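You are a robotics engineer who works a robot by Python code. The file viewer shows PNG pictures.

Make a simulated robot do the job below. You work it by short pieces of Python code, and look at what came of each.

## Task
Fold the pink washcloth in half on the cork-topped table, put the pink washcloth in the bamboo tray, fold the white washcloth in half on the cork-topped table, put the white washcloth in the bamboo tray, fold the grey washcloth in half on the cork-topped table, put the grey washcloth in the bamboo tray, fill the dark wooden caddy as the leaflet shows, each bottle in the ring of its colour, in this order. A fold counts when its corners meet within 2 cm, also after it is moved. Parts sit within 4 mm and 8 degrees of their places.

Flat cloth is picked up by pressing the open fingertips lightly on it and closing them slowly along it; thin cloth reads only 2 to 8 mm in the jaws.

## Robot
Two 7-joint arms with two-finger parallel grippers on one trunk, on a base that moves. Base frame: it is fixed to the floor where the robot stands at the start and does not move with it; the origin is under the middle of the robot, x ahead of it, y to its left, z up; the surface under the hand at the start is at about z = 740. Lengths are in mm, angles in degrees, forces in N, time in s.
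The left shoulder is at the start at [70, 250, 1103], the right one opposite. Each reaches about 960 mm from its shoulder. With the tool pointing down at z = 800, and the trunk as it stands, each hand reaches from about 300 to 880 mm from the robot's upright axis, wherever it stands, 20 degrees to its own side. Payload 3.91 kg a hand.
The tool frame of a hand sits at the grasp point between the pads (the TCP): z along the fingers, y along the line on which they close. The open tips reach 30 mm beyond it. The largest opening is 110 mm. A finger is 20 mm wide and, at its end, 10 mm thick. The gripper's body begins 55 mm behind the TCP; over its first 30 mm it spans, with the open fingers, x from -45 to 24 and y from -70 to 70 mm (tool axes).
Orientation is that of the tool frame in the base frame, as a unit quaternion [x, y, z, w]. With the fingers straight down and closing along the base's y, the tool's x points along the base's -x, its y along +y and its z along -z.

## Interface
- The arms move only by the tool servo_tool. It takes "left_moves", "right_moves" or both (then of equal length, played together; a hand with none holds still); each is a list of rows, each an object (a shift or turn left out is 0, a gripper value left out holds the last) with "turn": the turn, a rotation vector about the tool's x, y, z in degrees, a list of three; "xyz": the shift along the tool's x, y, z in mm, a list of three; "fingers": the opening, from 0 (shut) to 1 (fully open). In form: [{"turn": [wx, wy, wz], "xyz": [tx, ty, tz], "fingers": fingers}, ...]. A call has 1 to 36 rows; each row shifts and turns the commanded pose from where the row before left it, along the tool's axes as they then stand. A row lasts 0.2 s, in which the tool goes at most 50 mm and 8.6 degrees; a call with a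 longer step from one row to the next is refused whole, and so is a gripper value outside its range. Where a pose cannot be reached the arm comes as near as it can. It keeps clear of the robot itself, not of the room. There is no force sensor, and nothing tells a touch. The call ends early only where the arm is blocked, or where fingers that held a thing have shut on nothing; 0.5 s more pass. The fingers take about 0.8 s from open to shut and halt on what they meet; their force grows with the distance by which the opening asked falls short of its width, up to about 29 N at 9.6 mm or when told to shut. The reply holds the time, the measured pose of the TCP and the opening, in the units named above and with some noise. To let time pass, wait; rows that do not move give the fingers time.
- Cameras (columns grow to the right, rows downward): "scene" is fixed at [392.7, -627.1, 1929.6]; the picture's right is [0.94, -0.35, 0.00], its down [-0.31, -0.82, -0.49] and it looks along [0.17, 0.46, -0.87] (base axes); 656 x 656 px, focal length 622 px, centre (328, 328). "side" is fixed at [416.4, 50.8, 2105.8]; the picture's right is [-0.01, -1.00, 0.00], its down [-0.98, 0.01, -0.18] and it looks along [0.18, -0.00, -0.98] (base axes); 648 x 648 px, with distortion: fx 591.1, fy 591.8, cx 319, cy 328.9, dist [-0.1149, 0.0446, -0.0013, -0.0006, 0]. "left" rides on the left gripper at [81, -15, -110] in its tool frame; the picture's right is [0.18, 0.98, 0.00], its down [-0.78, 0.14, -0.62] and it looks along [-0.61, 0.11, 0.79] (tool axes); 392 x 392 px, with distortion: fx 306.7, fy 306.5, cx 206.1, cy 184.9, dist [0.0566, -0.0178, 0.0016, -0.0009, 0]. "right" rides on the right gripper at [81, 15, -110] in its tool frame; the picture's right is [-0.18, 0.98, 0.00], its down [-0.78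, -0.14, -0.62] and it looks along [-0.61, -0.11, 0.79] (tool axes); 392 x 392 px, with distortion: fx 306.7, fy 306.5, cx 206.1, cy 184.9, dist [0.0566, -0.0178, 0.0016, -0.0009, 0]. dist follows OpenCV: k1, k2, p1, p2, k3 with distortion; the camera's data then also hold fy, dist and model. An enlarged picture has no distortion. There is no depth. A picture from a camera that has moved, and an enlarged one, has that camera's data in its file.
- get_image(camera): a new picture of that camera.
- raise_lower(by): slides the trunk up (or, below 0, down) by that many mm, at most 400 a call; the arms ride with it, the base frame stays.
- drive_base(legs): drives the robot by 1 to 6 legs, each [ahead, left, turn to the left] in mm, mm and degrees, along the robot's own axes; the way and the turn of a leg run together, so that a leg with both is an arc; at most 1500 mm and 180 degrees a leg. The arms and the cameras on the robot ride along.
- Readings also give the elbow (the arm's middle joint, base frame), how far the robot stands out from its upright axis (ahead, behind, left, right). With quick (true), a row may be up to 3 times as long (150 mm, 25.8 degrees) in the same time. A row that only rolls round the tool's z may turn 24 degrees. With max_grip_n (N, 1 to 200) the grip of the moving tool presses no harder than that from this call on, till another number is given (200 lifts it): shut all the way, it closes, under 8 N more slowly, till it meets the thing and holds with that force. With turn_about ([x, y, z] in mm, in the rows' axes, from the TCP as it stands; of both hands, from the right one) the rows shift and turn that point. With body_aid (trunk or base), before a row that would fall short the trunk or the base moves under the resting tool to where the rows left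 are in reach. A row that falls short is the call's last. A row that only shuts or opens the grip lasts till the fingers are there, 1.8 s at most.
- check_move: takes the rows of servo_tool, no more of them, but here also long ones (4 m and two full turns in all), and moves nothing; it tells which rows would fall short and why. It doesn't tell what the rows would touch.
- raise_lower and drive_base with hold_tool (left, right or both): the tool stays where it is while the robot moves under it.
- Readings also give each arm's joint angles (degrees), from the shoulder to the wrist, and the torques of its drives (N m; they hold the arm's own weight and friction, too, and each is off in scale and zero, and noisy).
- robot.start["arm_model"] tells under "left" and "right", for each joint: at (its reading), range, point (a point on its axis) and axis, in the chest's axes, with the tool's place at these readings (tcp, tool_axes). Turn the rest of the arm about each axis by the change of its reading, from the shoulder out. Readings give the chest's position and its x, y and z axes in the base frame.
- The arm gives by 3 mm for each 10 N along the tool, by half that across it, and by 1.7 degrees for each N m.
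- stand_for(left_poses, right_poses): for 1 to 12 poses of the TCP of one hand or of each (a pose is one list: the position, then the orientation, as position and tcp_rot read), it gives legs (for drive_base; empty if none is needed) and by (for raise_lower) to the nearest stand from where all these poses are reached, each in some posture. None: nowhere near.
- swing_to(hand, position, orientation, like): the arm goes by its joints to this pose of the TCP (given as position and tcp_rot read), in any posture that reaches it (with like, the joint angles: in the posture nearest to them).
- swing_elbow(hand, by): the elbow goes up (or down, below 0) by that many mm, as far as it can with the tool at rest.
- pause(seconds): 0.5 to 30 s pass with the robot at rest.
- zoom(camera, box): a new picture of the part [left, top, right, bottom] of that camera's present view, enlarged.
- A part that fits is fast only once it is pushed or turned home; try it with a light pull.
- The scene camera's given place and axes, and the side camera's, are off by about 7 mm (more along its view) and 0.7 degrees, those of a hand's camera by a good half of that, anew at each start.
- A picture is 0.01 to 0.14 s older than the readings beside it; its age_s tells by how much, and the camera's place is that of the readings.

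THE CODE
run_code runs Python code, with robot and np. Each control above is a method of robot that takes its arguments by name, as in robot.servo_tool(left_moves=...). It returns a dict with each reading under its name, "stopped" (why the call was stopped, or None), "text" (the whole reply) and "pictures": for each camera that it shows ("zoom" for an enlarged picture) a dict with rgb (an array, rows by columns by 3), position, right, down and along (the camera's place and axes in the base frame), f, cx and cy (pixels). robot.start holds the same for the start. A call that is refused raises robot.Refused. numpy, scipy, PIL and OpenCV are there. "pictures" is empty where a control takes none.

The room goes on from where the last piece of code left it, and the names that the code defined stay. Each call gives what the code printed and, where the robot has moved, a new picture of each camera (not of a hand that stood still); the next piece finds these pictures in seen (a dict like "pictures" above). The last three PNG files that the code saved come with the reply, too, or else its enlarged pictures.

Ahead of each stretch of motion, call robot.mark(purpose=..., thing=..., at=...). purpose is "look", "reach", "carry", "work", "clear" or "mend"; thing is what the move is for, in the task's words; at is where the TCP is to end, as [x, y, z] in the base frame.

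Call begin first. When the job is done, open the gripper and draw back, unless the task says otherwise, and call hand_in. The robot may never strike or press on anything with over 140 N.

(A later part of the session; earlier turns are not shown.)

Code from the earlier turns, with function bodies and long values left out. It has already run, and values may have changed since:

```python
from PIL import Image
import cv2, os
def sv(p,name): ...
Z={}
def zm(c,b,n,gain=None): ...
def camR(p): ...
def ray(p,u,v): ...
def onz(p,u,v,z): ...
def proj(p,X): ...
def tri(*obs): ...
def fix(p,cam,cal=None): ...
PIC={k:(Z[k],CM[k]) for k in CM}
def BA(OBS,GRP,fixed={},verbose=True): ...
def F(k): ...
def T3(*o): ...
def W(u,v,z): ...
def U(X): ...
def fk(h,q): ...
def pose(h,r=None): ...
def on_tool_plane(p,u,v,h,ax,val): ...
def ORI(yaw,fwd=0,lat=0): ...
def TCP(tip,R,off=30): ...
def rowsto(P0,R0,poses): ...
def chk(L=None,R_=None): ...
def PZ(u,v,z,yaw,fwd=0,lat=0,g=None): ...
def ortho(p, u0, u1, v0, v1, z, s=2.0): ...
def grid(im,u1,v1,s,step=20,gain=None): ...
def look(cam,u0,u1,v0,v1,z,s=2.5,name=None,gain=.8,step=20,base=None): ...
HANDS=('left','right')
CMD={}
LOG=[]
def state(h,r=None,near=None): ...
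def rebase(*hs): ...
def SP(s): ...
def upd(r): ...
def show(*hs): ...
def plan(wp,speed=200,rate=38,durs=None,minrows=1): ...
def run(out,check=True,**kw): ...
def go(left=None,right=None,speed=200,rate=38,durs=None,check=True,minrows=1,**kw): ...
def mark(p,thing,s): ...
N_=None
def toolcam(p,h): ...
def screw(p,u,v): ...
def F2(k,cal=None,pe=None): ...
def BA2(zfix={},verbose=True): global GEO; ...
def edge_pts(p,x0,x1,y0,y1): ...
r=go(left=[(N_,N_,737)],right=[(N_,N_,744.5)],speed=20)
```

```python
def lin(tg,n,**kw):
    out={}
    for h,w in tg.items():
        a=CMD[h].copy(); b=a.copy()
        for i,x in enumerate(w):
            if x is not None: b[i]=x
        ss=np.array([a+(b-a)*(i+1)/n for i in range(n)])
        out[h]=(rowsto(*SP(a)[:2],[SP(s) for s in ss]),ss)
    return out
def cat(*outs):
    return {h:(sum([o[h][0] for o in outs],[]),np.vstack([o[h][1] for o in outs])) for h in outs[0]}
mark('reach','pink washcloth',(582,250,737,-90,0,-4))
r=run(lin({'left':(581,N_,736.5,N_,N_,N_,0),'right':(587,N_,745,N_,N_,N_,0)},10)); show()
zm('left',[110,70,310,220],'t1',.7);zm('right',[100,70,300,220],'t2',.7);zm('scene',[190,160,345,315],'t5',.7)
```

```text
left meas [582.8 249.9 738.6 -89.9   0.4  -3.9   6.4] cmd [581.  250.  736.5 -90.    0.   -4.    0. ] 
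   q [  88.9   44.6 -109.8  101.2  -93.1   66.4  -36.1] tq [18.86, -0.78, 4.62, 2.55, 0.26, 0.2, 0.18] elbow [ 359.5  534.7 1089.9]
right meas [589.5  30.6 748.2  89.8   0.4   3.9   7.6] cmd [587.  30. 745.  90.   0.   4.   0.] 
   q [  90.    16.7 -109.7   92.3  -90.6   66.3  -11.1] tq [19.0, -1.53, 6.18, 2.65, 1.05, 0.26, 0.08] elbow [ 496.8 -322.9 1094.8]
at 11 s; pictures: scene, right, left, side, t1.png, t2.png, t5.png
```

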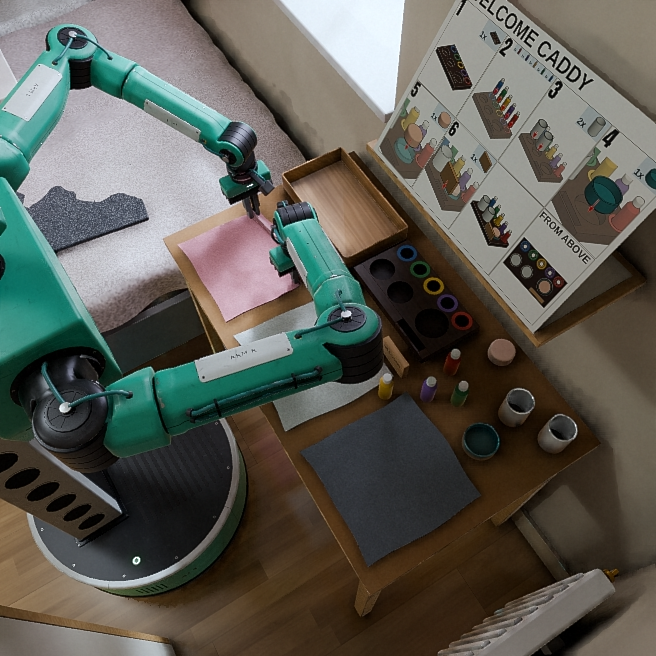

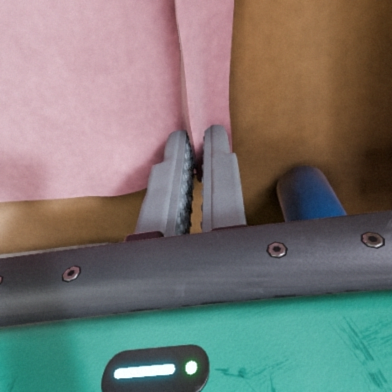

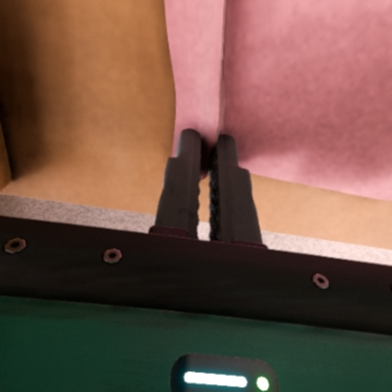

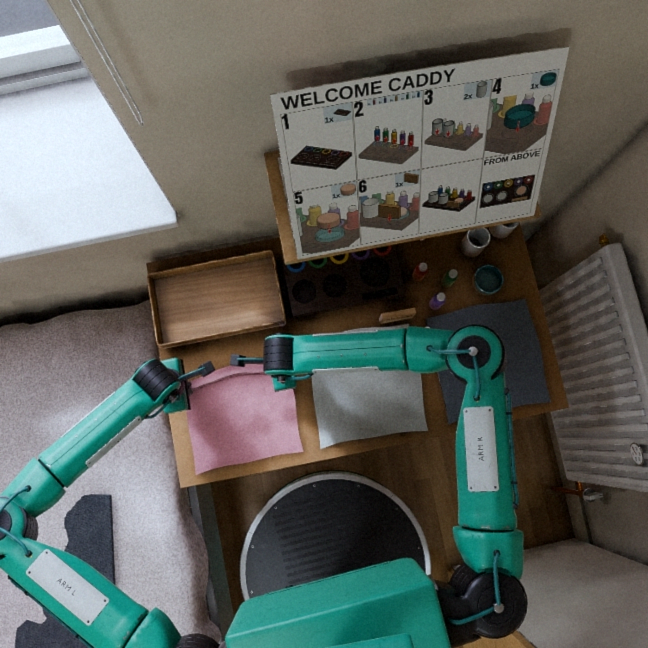

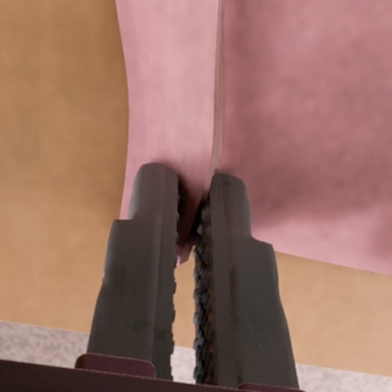

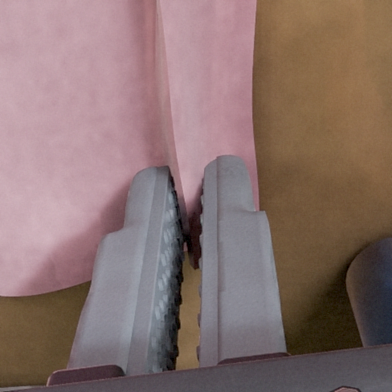

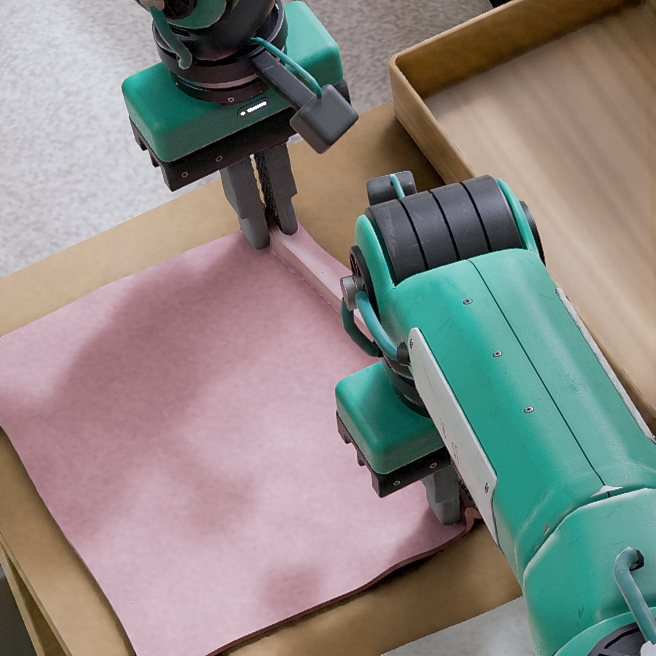

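```python
p,im=look('side',360,560,-20,300,744.5,2.6,'o1')
mark('work','pink washcloth',(447,248,762,-90,25,-4))
L=[(568,250,762,N_,3),(520,249,800,N_,12),(478,248,792,N_,20),(447,248,763,N_,25)]
R_=[(574,30,771,N_,3),(526,29,809,N_,12),(483,28,801,N_,20),(452,28,772,N_,25)]
r=go(left=L,right=R_,speed=[70,100,100,70]); show()
zm('scene',[160,170,345,355],'t5',.8)
```

```text
left meas [446.4 247.5 763.8 -90.   25.1  -3.6   6. ] cmd [447. 248. 763. -90.  25.  -4.   0.] 
   q [  86.9   60.6 -116.2  139.3 -140.2   66.5   -1.8] tq [14.71, -1.87, 4.3, 4.52, -0.37, -0.46, 0.21] elbow [ 268.7  602.2 1080.9]
right meas [451.6  28.5 772.3  89.7  24.6   4.    4.1] cmd [452.  28. 772.  90.  25.   4.   0.] 
   q [  94.6   12.5 -116.8  126.2 -126.6   76.5   35.6] tq [19.34, 0.78, 8.15, 1.34, -0.38, 0.15, 0.13] elbow [ 500.2 -294.9 1124.2]
at 14 s; pictures: scene, right, left, side, o1.png, t5.png
```

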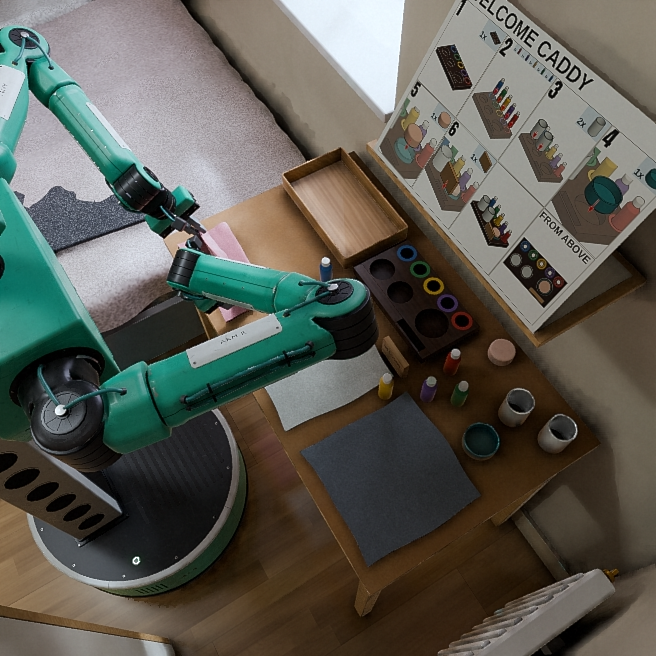

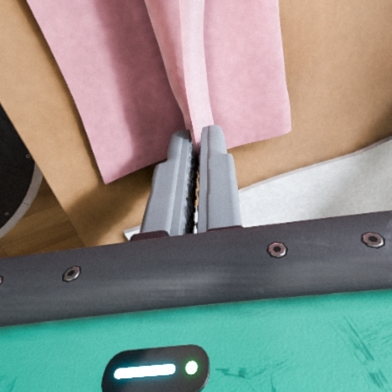

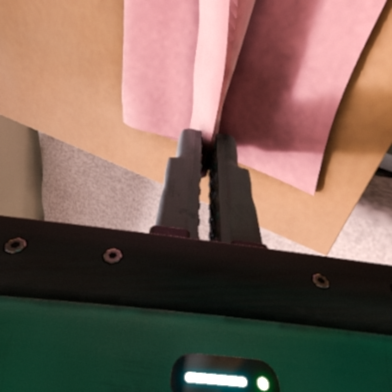

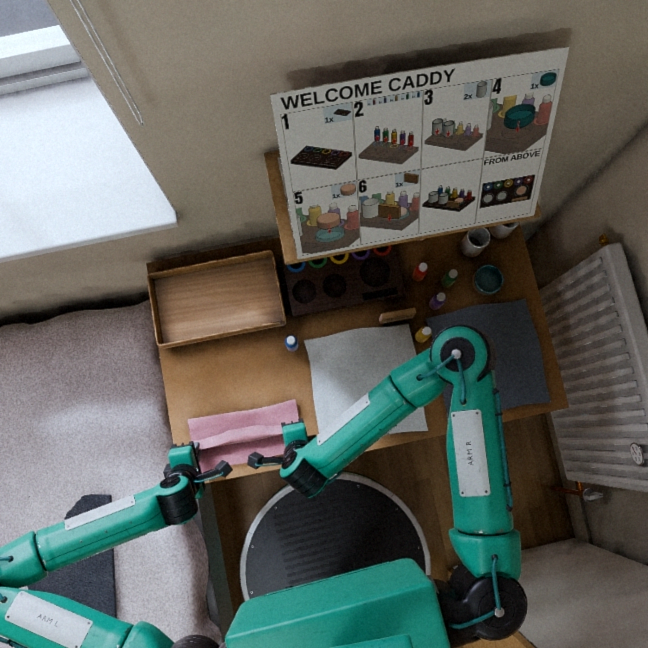

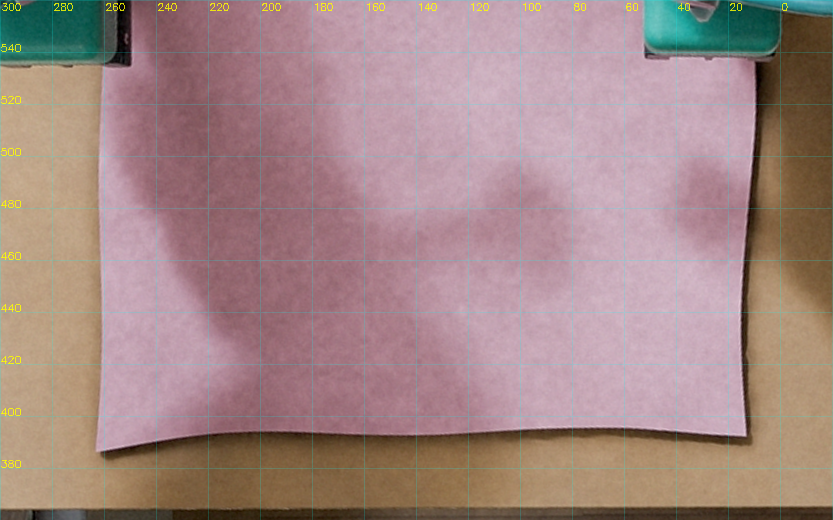

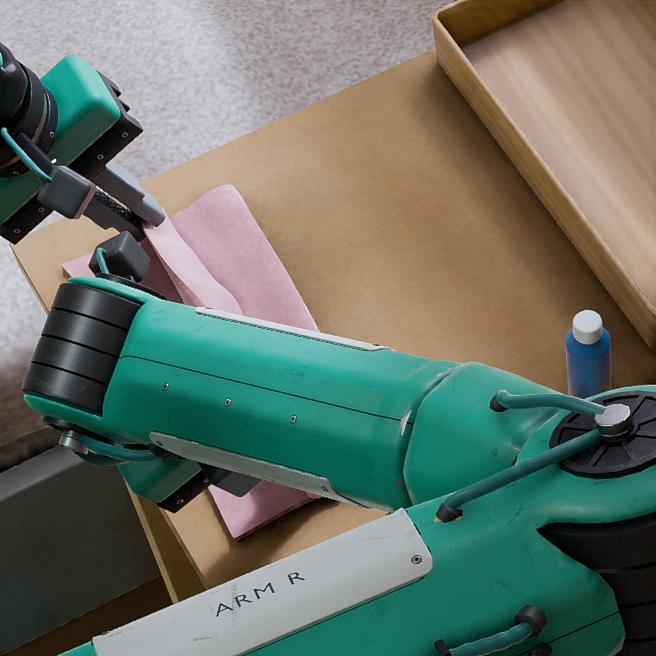

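```python
p,im=look('side',360,560,-20,300,747,2.6,'o1')
zm('left',[110,0,340,230],'t1',.8);zm('right',[90,0,310,220],'t2',.8)
print(U(onz(fix(seen['left'],'left'),314,193,739)),U(onz(fix(seen['left'],'left'),123,122,743)))
print(U(onz(fix(seen['right'],'right'),104,183,748)),U(onz(fix(seen['right'],'right'),290,130,752)))
```

```text
[385.3 263.3 739. ] [514.6 263.3 743. ]
[398.1  14.2 748. ] [522.4   5.3 752. ]
at 14 s; pictures: o1.png, t1.png, t2.png
```

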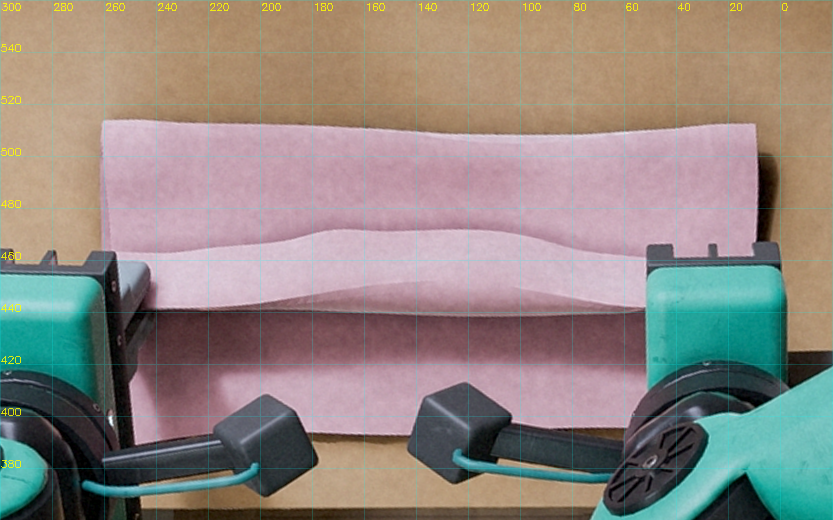

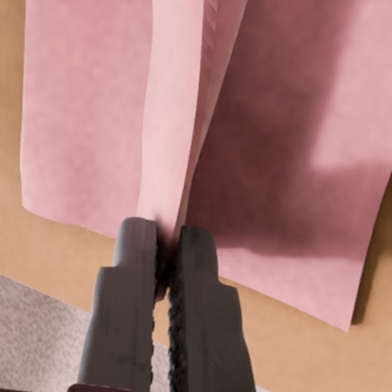

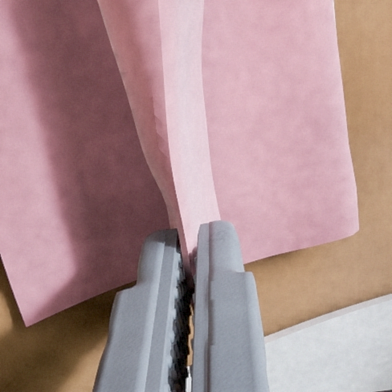

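```python
mark('clear','pink washcloth',(445,248,815,-90,12,-4))
o1=lin({'left':(N_,N_,765,N_,N_,N_,30),'right':(N_,N_,774,N_,N_,N_,30)},1)
sv_=dict(CMD); CMD.update({h:o1[h][1][-1].copy() for h in HANDS})
o2=plan({'left':[(440,248,812,N_,12,N_,50)],'right':[(445,28,821,N_,12,N_,50)]},speed=90); CMD.update(sv_)
r=run(cat(o1,o2)); show()
p,im=look('side',360,560,-20,300,747,2.6,'o1')
```

```text
left meas [439.3 248.4 812.  -89.8  12.4  -3.9  50.1] cmd [440. 248. 812. -90.  12.  -4.  50.] 
   q [  95.9   60.3 -111.7  136.8 -111.9   69.7  -12.8] tq [16.04, -2.52, 5.17, 2.0, -0.16, -0.41, 0.21] elbow [ 271.7  601.6 1118.1]
right meas [444.3  28.6 821.4  89.7  11.9   4.   50.1] cmd [445.  28. 821.  90.  12.   4.  50.] 
   q [  99.    16.9 -109.6  124.2 -105.7   71.8   23.4] tq [20.17, 0.89, 9.4, 0.17, -0.06, 0.09, 0.1] elbow [ 492.3 -325.1 1158. ]
at 16 s; pictures: scene, right, left, side, o1.png
```

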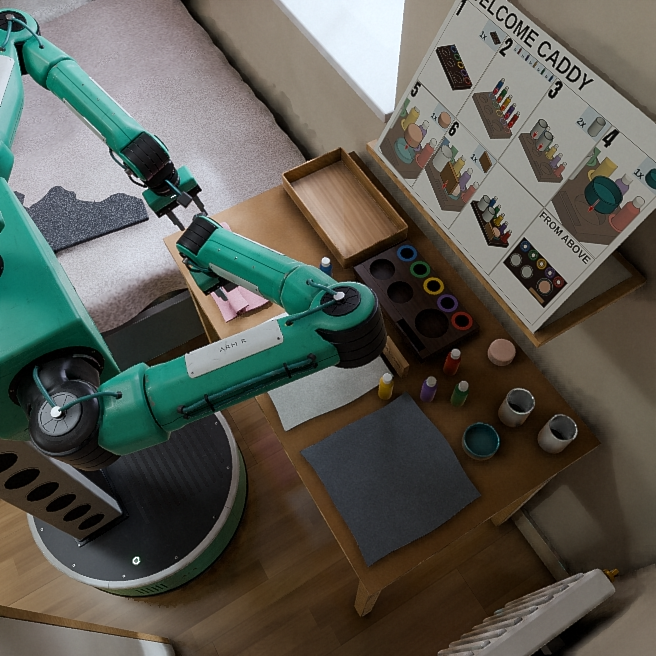

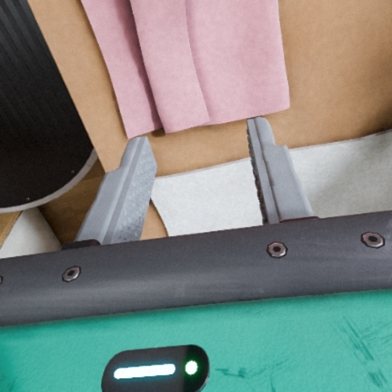

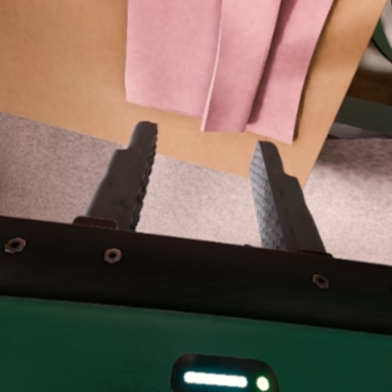

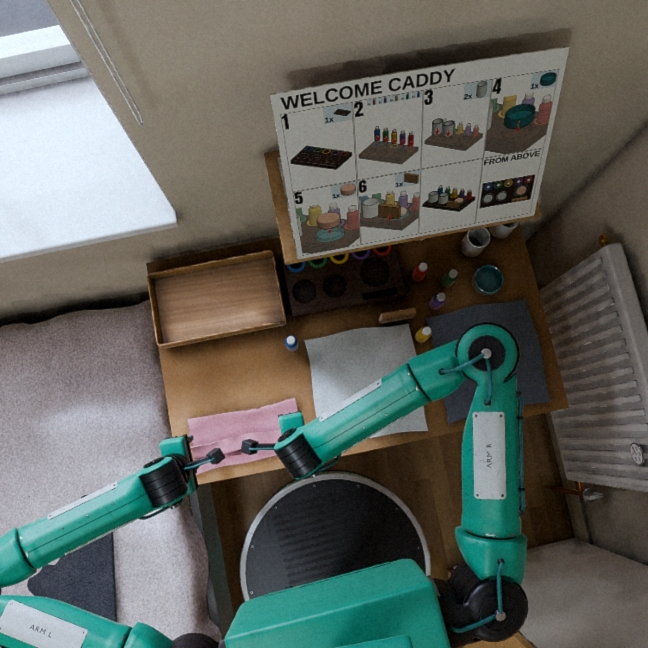

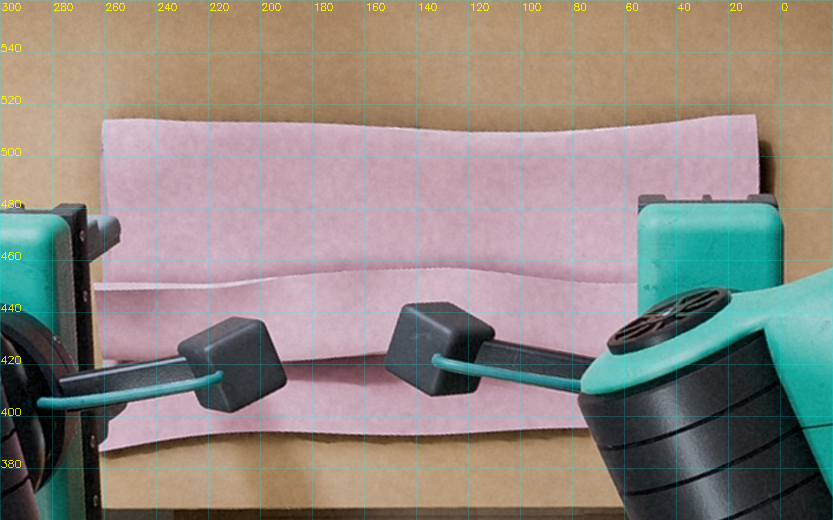

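```python
zm('left',[110,20,310,170],'t1',1.0);zm('right',[100,10,300,160],'t2',1.0);zm('scene',[205,265,285,335],'t5',.9)
```

```text
at 16 s; pictures: t1.png, t2.png, t5.png
```

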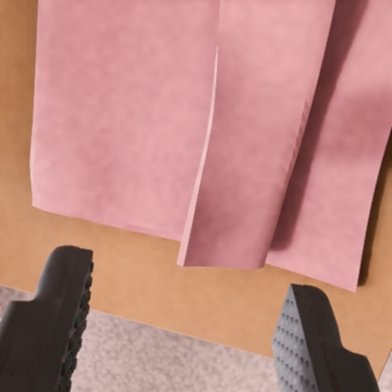

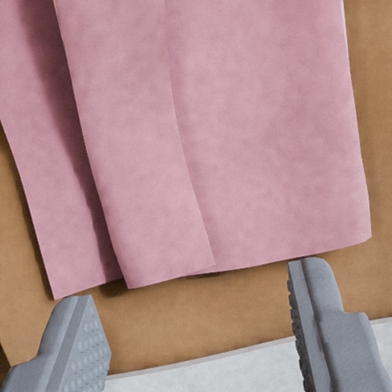

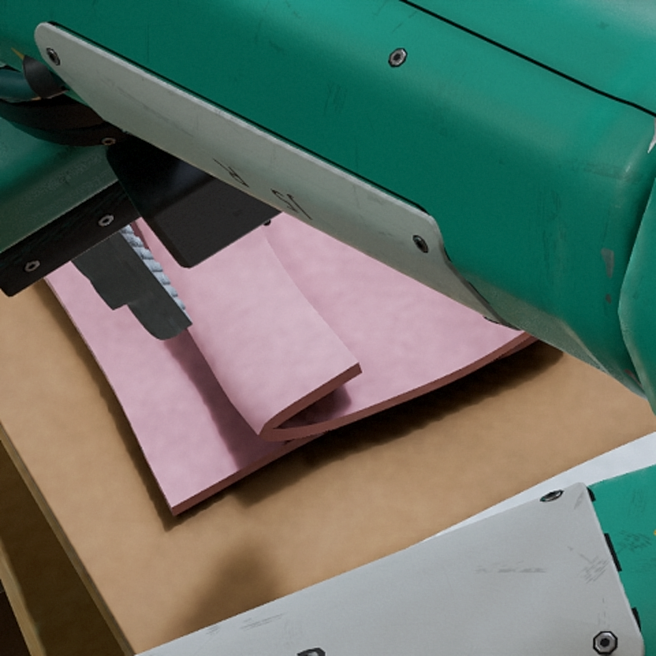

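```python
sc=fix(Z['t5'],'scene'); rc=fix(Z['t2'],'right'); lc=fix(Z['t1'],'left')
for n,a_,b_ in(('A',(357,363),(215,264)),('B',(262,430),(128,288)),('bottom corner',(171,509),(53,300))):
    X,e=tri((sc,*a_),(rc,*b_)); print(n,U(X),e)
sd=p
for n,uv,b_ in(('A',(449,263),(183,266)),('bottom',(387,262),(356,290))):
    X,e=tri((sd,*proj(sd,W(*uv,747))),(lc,*b_)); print('left',n,U(X),e)
print([U(onz(lc,183,266,z)) for z in(745,750,755,760)],U(onz(lc,264,267,748)))
```

```text
A [456.3  17.2 762.7] [3.5, 3.5]
B [424.6  14.5 757.5] [2.4, 2.4]
bottom corner [394.8  12.3 744.7] [2.9, 2.9]
left A [448.1 258.5 769.1] [0.5, 0.5]
left bottom [386.4 262.7 742.2] [0.6, 0.6]
[array([451. , 269.5, 745. ]), array([450.3, 267.3, 750. ]), array([449.6, 265.1, 755. ]), array([448.9, 262.8, 760. ])] [421.1 260.4 748. ]
at 16 s; pictures: none, as the robot has not moved
```

```python
print(U(onz(rc,215,264,765)),U(onz(rc,128,288,757)))
mark('mend','pink washcloth',(430,245,775,-90,0,-4))
def both(pts,oL,oR):
    L=[];R_=[]
    for q in pts:
        q=list(q)+[N_]*(4-len(q)); u,z,fw,g=q
        L.append((u+oL[0],oL[1],z+oL[2],-90,fw,-4,g)); R_.append((u+oR[0],oR[1],z+oR[2],90,fw,4,g))
    return dict(left=L,right=R_)
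r=go(**both([(497,785,0),(497,752.5,0),(483,753.5),(473,763),(455,769),(428,769),(420,800)],(0,244,-5.5),(6,34,4)),speed=[110,70,45,45,60,70,80]); show()
p,im=look('side',360,560,-20,300,747,2.6,'o1')
```

```text
[459.5  17.8 765. ] [427.   13.8 757. ]
left meas [419.8 244.  794.7 -89.7   0.2  -3.7  50.1] cmd [420.  244.  794.5 -90.    0.   -4.   50. ] 
   q [  95.2   57.3 -112.7  132.   -99.7   71.   -17.5] tq [16.82, -2.55, 4.87, 2.69, 0.0, -0.33, 0.22] elbow [ 289.9  590.7 1118. ]
right meas [425.5  35.  804.4  89.8  -0.2   4.   50.1] cmd [426.  34. 804.  90.   0.   4.  50.] 
   q [  95.3   17.5 -108.3  119.6  -95.    69.1   15.5] tq [20.49, -0.11, 9.57, 0.69, -0.04, 0.01, 0.06] elbow [ 495.  -328.6 1135.1]
at 20 s; pictures: scene, right, left, side, o1.png
```

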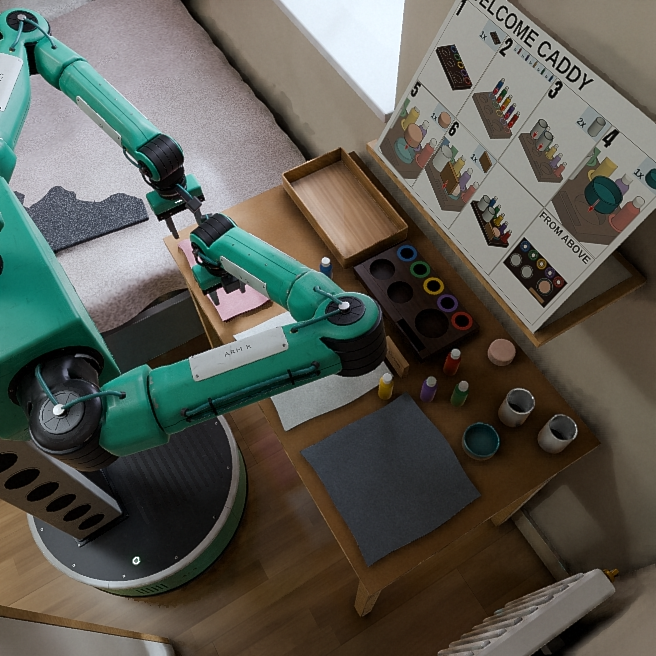

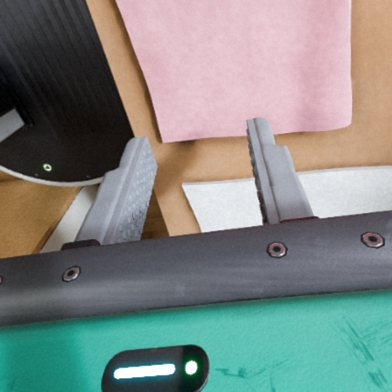

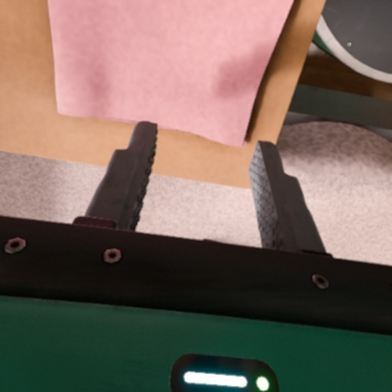

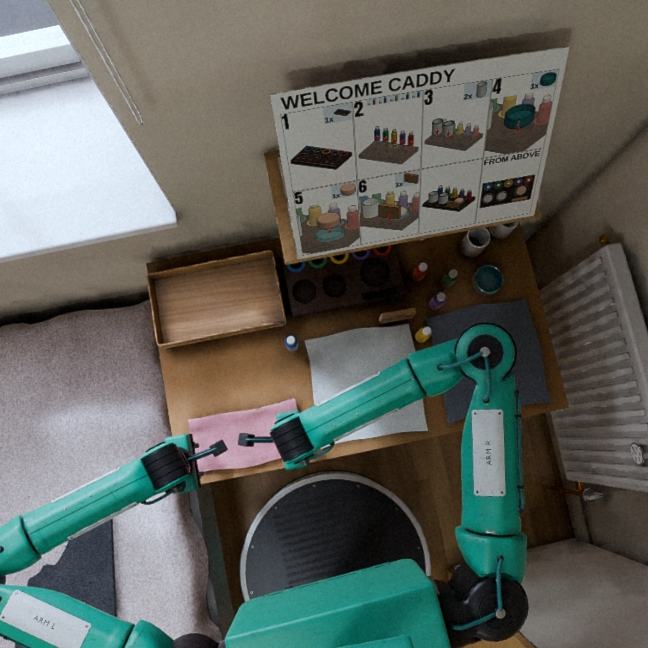

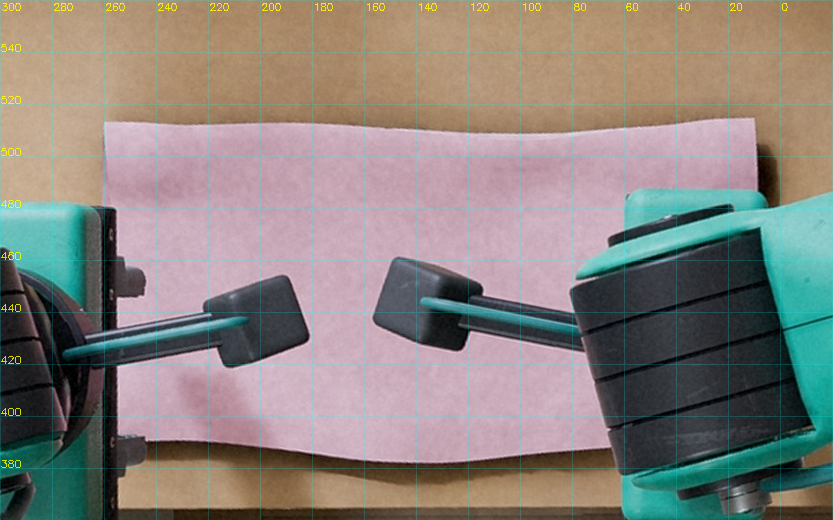

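```python
zm('left',[190,80,290,180],'t1',1.0);zm('right',[120,90,220,190],'t2',1.0);zm('scene',[205,265,285,335],'t5',.9)
print('fold ends',U(onz(fix(seen['left'],'left'),58,114,743)),U(onz(fix(seen['right'],'right'),351,123,752)))
print('corners',U(onz(fix(seen['left'],'left'),242,146,742)),U(onz(fix(seen['right'],'right'),162,142,752)))
```

```text
fold ends [515.7 264.1 743. ] [522.3   7.9 752. ]
corners [389.2 264.5 742. ] [392.5  16.5 752. ]
at 20 s; pictures: t1.png, t2.png, t5.png
```

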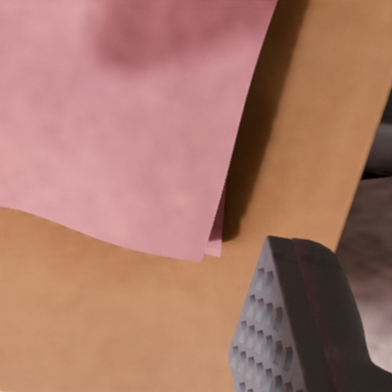

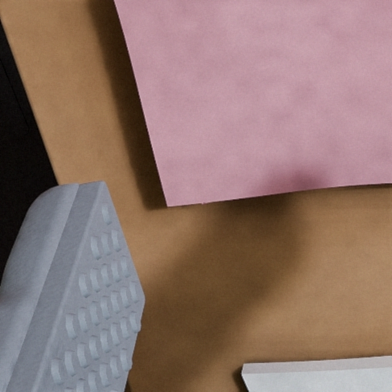

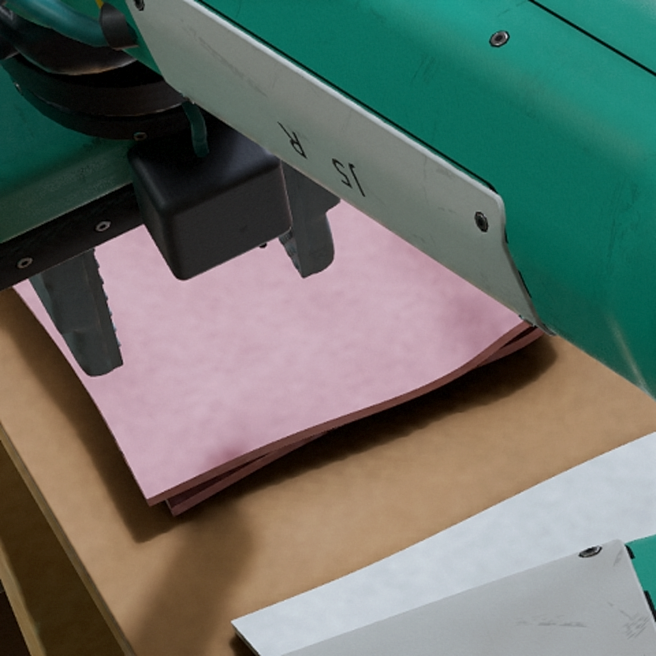

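```python
rebase()
mark('reach','pink washcloth',(483,248,740,-90,0,-4))
r=go(left=[(470,247,785,-90,0,-4,56),(483,248,760)],right=[(476,28,795,90,0,4,56),(488,26,769)],speed=[120,80]); show()
def hcam(h,p=None): return fix(p or robot.get_image(camera=h)['pictures'][h],h)
def hlook(h,u0,u1,v0,v1,z,name,s=5,step=10,gain=.9):
    im=grid(ortho(hcam(h),u0,u1,v0,v1,z,s),u1,v1,s,step,gain)
    if name: Image.fromarray(im).save(name+'.png')
    return im
a_=hlook('left',440,540,200,290,743,None);b_=hlook('right',440,540,-15,75,752,None)
Image.fromarray(np.hstack([a_,b_])).save('o2.png')
p,im=look('side',660,900,-30,320,745,2.4,'o1',gain=.7)
PIC['tr1']=(zm('scene',[275,140,415,280],'t5',.7),'scene')
```

```text
left meas [482.7 247.2 759.5 -89.8  -0.1  -4.2  54.3] cmd [483. 248. 760. -90.   0.  -4.  56.] 
   q [  91.8   52.3 -113.3  119.7  -98.5   66.7  -24.7] tq [19.36, -1.74, 6.29, 2.36, -0.01, -0.37, 0.17] elbow [ 318.9  571.1 1108. ]
right meas [488.5  26.1 768.8  89.8  -0.    4.   57. ] cmd [488.  26. 769.  90.   0.   4.  56.] 
   q [  92.    19.1 -110.5  110.1  -95.7   66.7    5. ] tq [21.78, 0.3, 9.38, 1.1, -0.03, 0.05, 0.06] elbow [ 492.6 -339.4 1114. ]
at 22 s; pictures: scene, right, left, side, o2.png, o1.png, t5.png
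```

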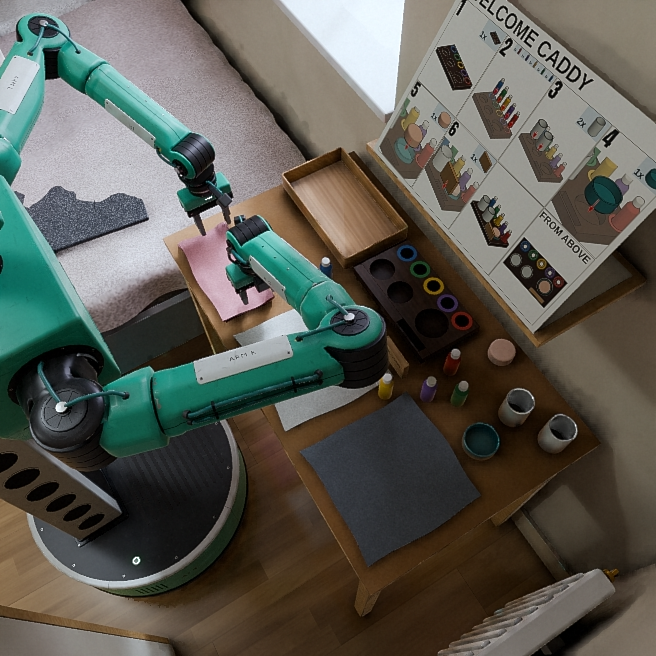

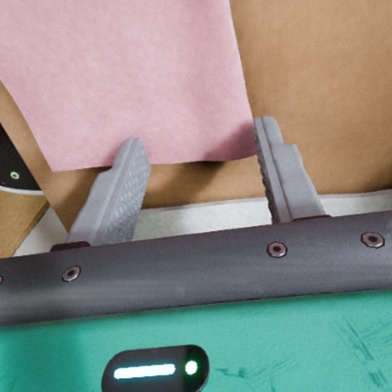

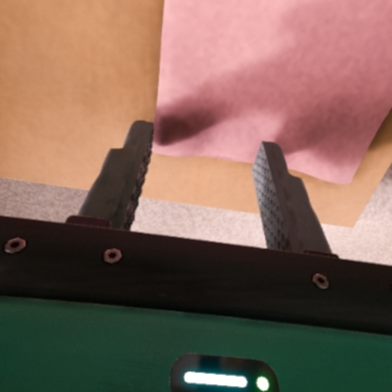

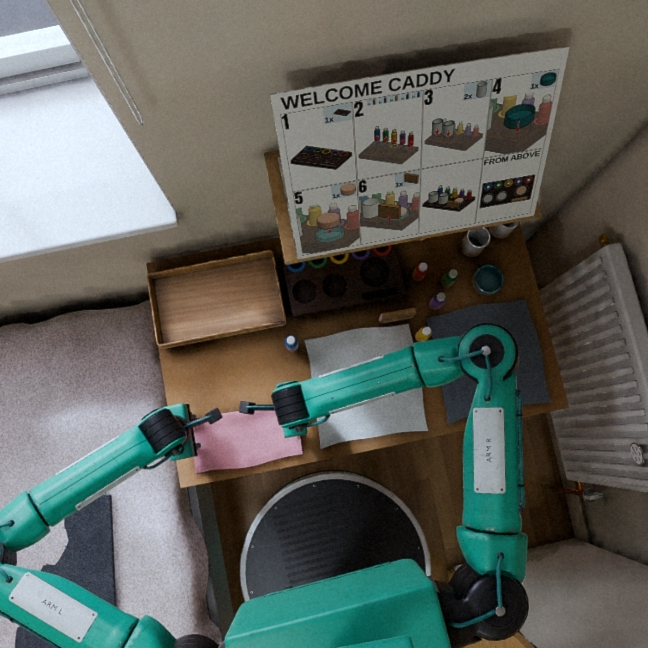

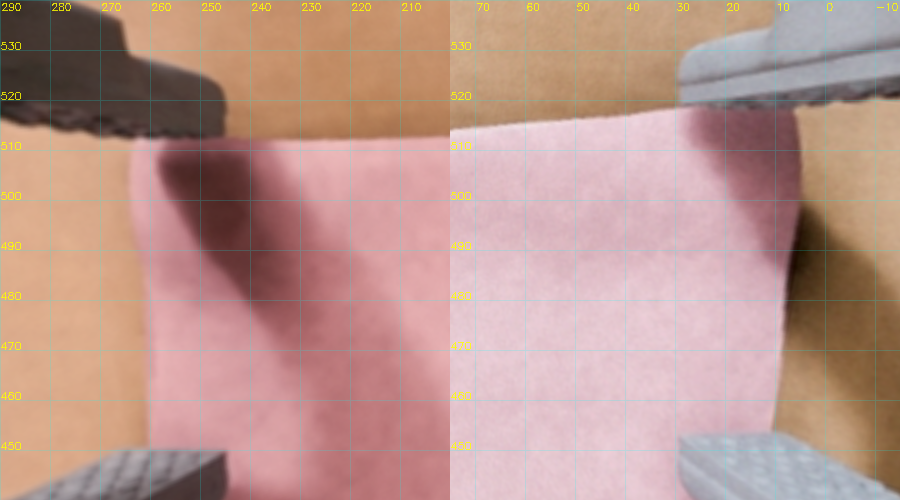

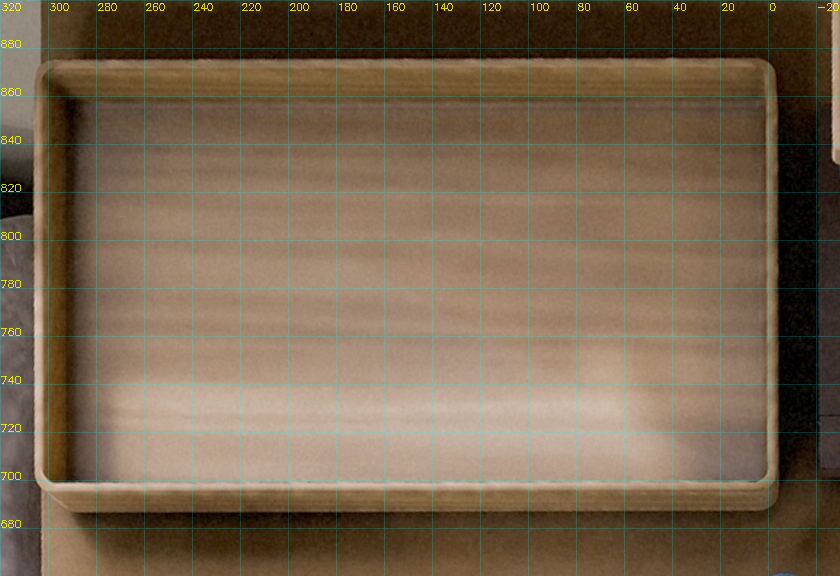

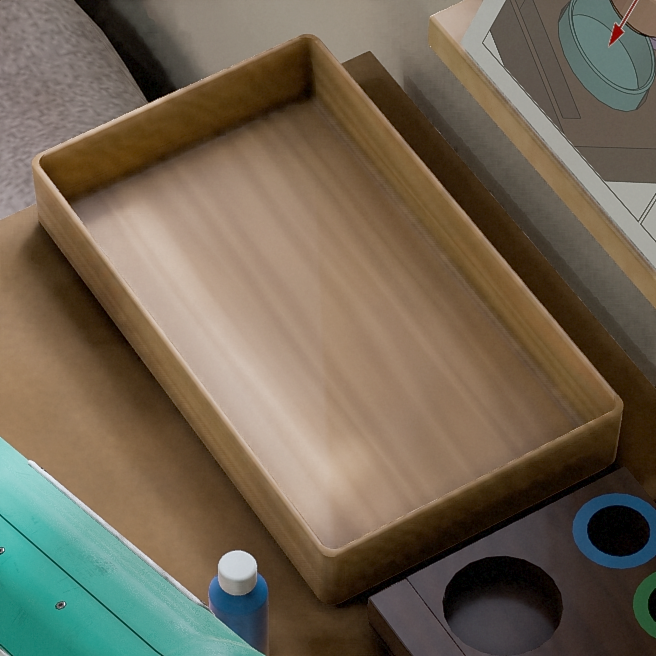

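```python
rebase()
r=go(left=[(480,248,747,-90,0,-4),(N_,N_,739)],right=[(484.5,25,756,90,0,4),(N_,N_,748)],speed=[45,25]); show()
```

```text
left meas [479.5 248.1 741.9 -90.4  -0.2  -3.9  54.1] cmd [480. 248. 739. -90.   0.  -4.  56.] 
   q [  89.9   51.9 -114.   118.9 -100.5   65.6  -24.9] tq [16.38, -2.23, 4.95, 1.32, -0.31, -0.44, 0.1] elbow [ 320.7  569.8 1098.9]
right meas [484.9  24.8 749.8  90.3  -0.2   4.   56.1] cmd [484.5  25.  748.   90.    0.    4.   56. ] 
   q [  90.2   18.8 -111.7  109.6  -97.7   65.6    5. ] tq [19.82, 0.57, 8.48, 1.1, 0.1, -0.03, -0.02] elbow [ 494.  -337.6 1102.2]
at 23 s; pictures: scene, right, left, side
```

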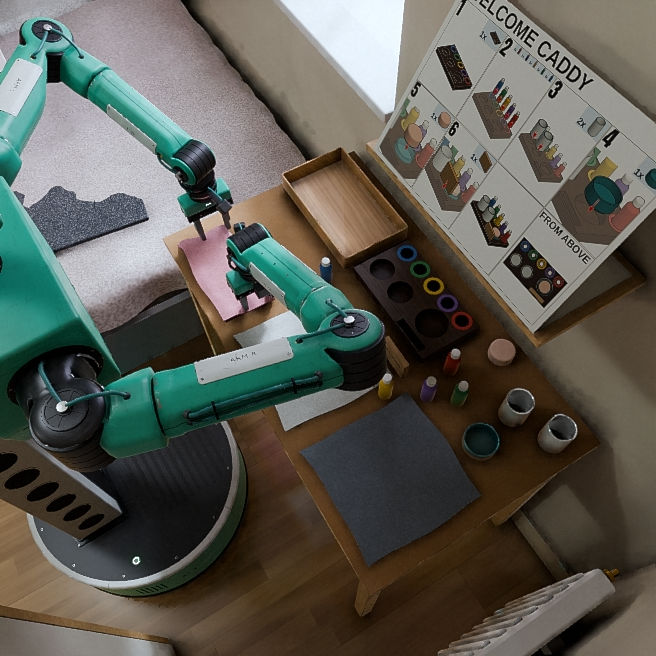

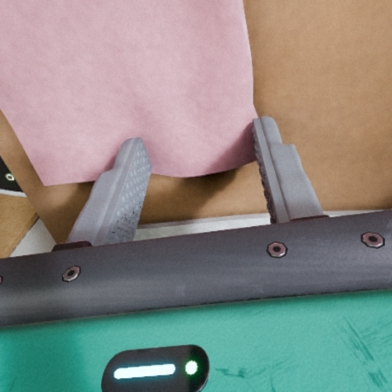

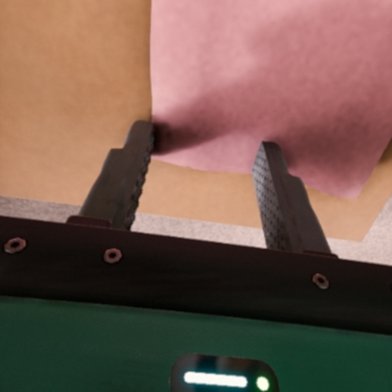

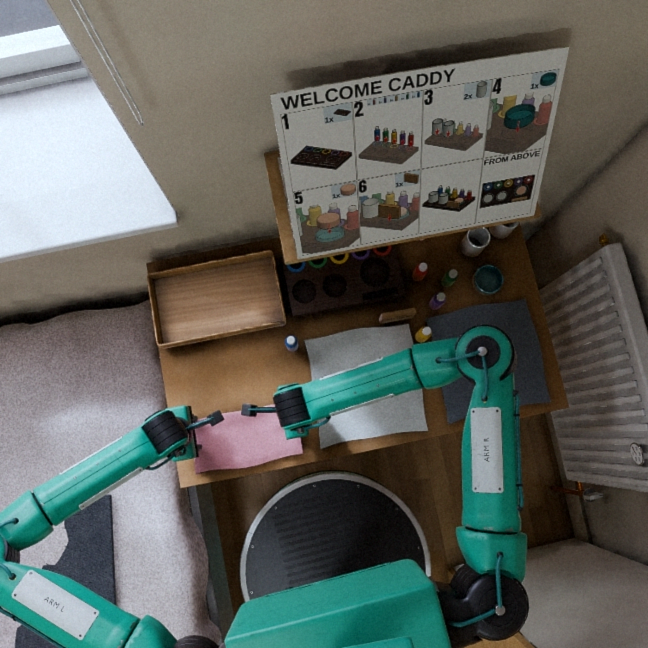

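```python
r=run(lin({'left':(470,N_,739,N_,N_,N_,35),'right':(474,N_,746.8,N_,N_,N_,35)},4)); show()
zm('left',[110,70,392,260],'t1',.9);zm('right',[10,70,300,220],'t2',.9);zm('scene',[205,255,285,335],'t5',.9)
```

```text
left meas [472.3 247.8 742.  -90.5   0.   -4.   34.7] cmd [470. 248. 739. -90.   0.  -4.  35.] 
   q [  89.8   52.6 -114.1  120.4 -101.5   65.6  -24. ] tq [14.22, -0.9, 2.36, 4.64, 0.28, -0.03, 0.18] elbow [ 316.8  572.3 1099.1]
right meas [476.3  24.7 749.6  90.3   0.3   4.3  32.9] cmd [474.   25.  746.8  90.    0.    4.   35. ] 
   q [  90.2   18.9 -111.8  111.3  -99.2   65.5    7. ] tq [16.69, -2.02, 5.98, 2.97, 0.6, -0.1, 0.08] elbow [ 493.8 -338.5 1102. ]
at 24 s; pictures: scene, right, left, side, t1.png, t2.png, t5.png
```

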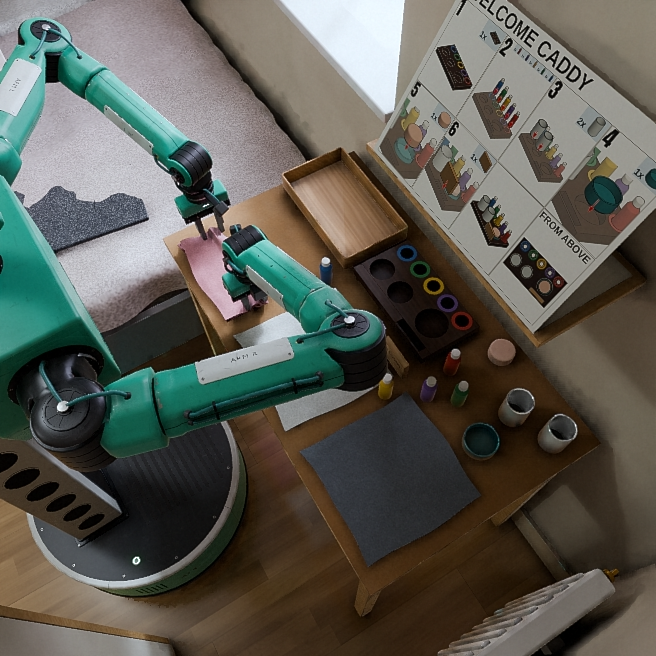

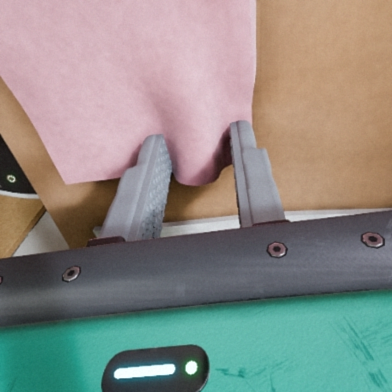

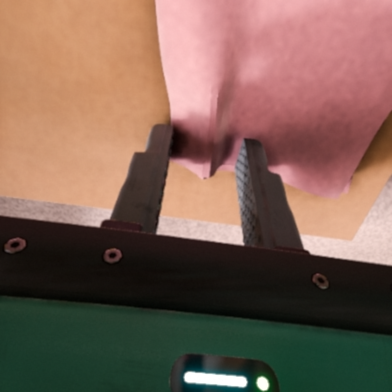

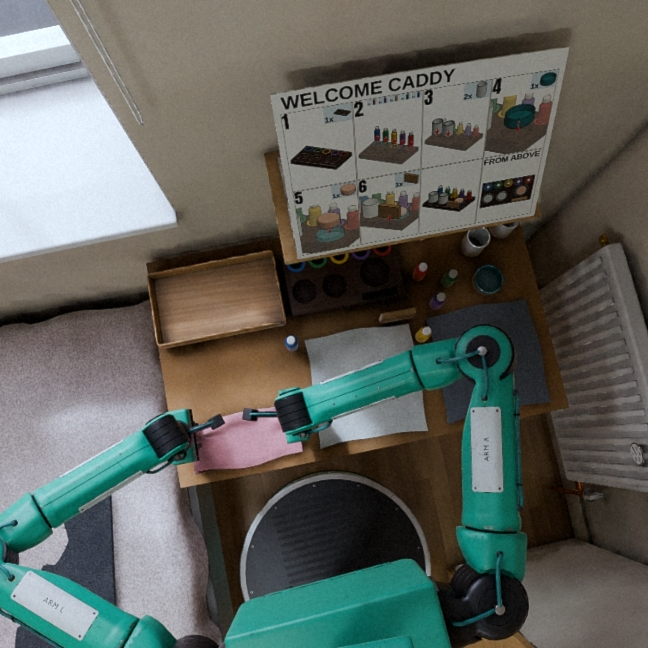

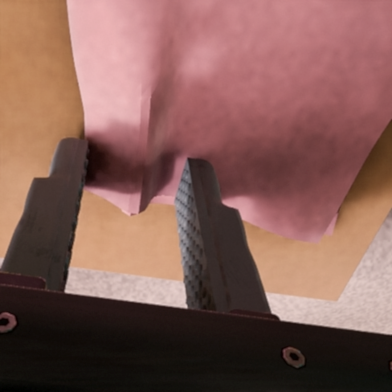

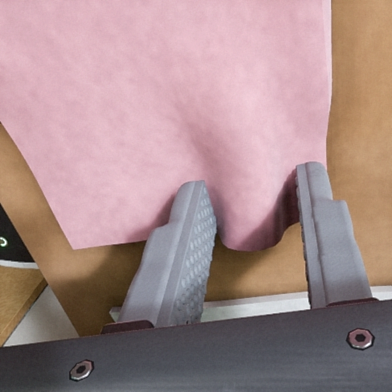

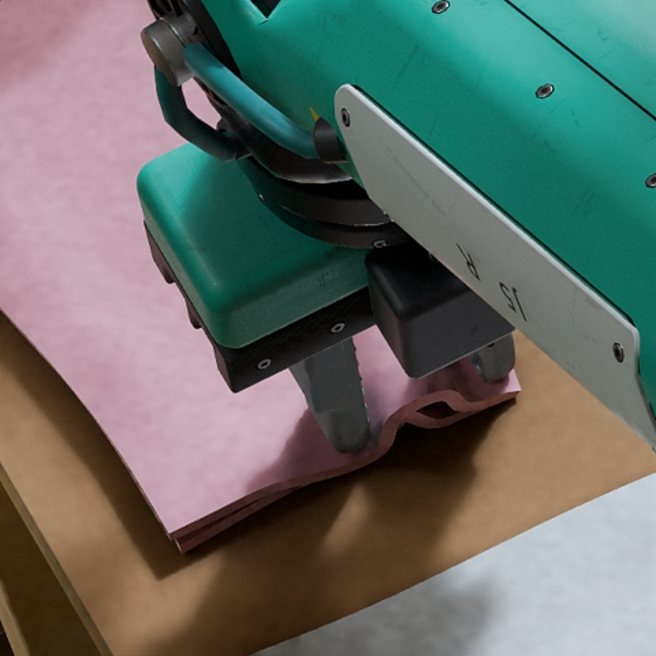

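```python
o1=lin({'left':(459,N_,739,N_,N_,N_,12),'right':(463,N_,747,N_,N_,N_,12)},4)
sv_=dict(CMD); CMD.update({h:o1[h][1][-1].copy() for h in HANDS})
o2=lin({'left':(N_,N_,N_,N_,N_,N_,0),'right':(N_,N_,N_,N_,N_,N_,0)},1); CMD.update(sv_)
r=run(cat(o1,o2)); show()
zm('left',[110,70,392,260],'t1',.9);zm('right',[10,70,300,220],'t2',.9);zm('scene',[205,255,285,335],'t5',.9)
```

```text
left meas [460.4 247.1 742.4 -90.5   0.1  -3.9   8.5] cmd [459. 248. 739. -90.   0.  -4.   0.] 
   q [  89.6   53.5 -114.3  122.4 -102.8   65.8  -22.5] tq [14.22, -0.87, 2.34, 4.03, 0.35, 0.46, 0.21] elbow [ 311.4  575.3 1097.1]
right meas [465.2  24.4 749.9  90.    0.7   4.   11.5] cmd [463.  25. 747.  90.   0.   4.   0.] 
   q [  90.2   18.6 -112.   113.  -100.4   66.     9.6] tq [16.03, -1.94, 5.64, 2.92, 0.87, -0.53, 0.13] elbow [ 494.5 -336.7 1102.1]
at 26 s; pictures: scene, right, left, side, t1.png, t2.png, t5.png
```

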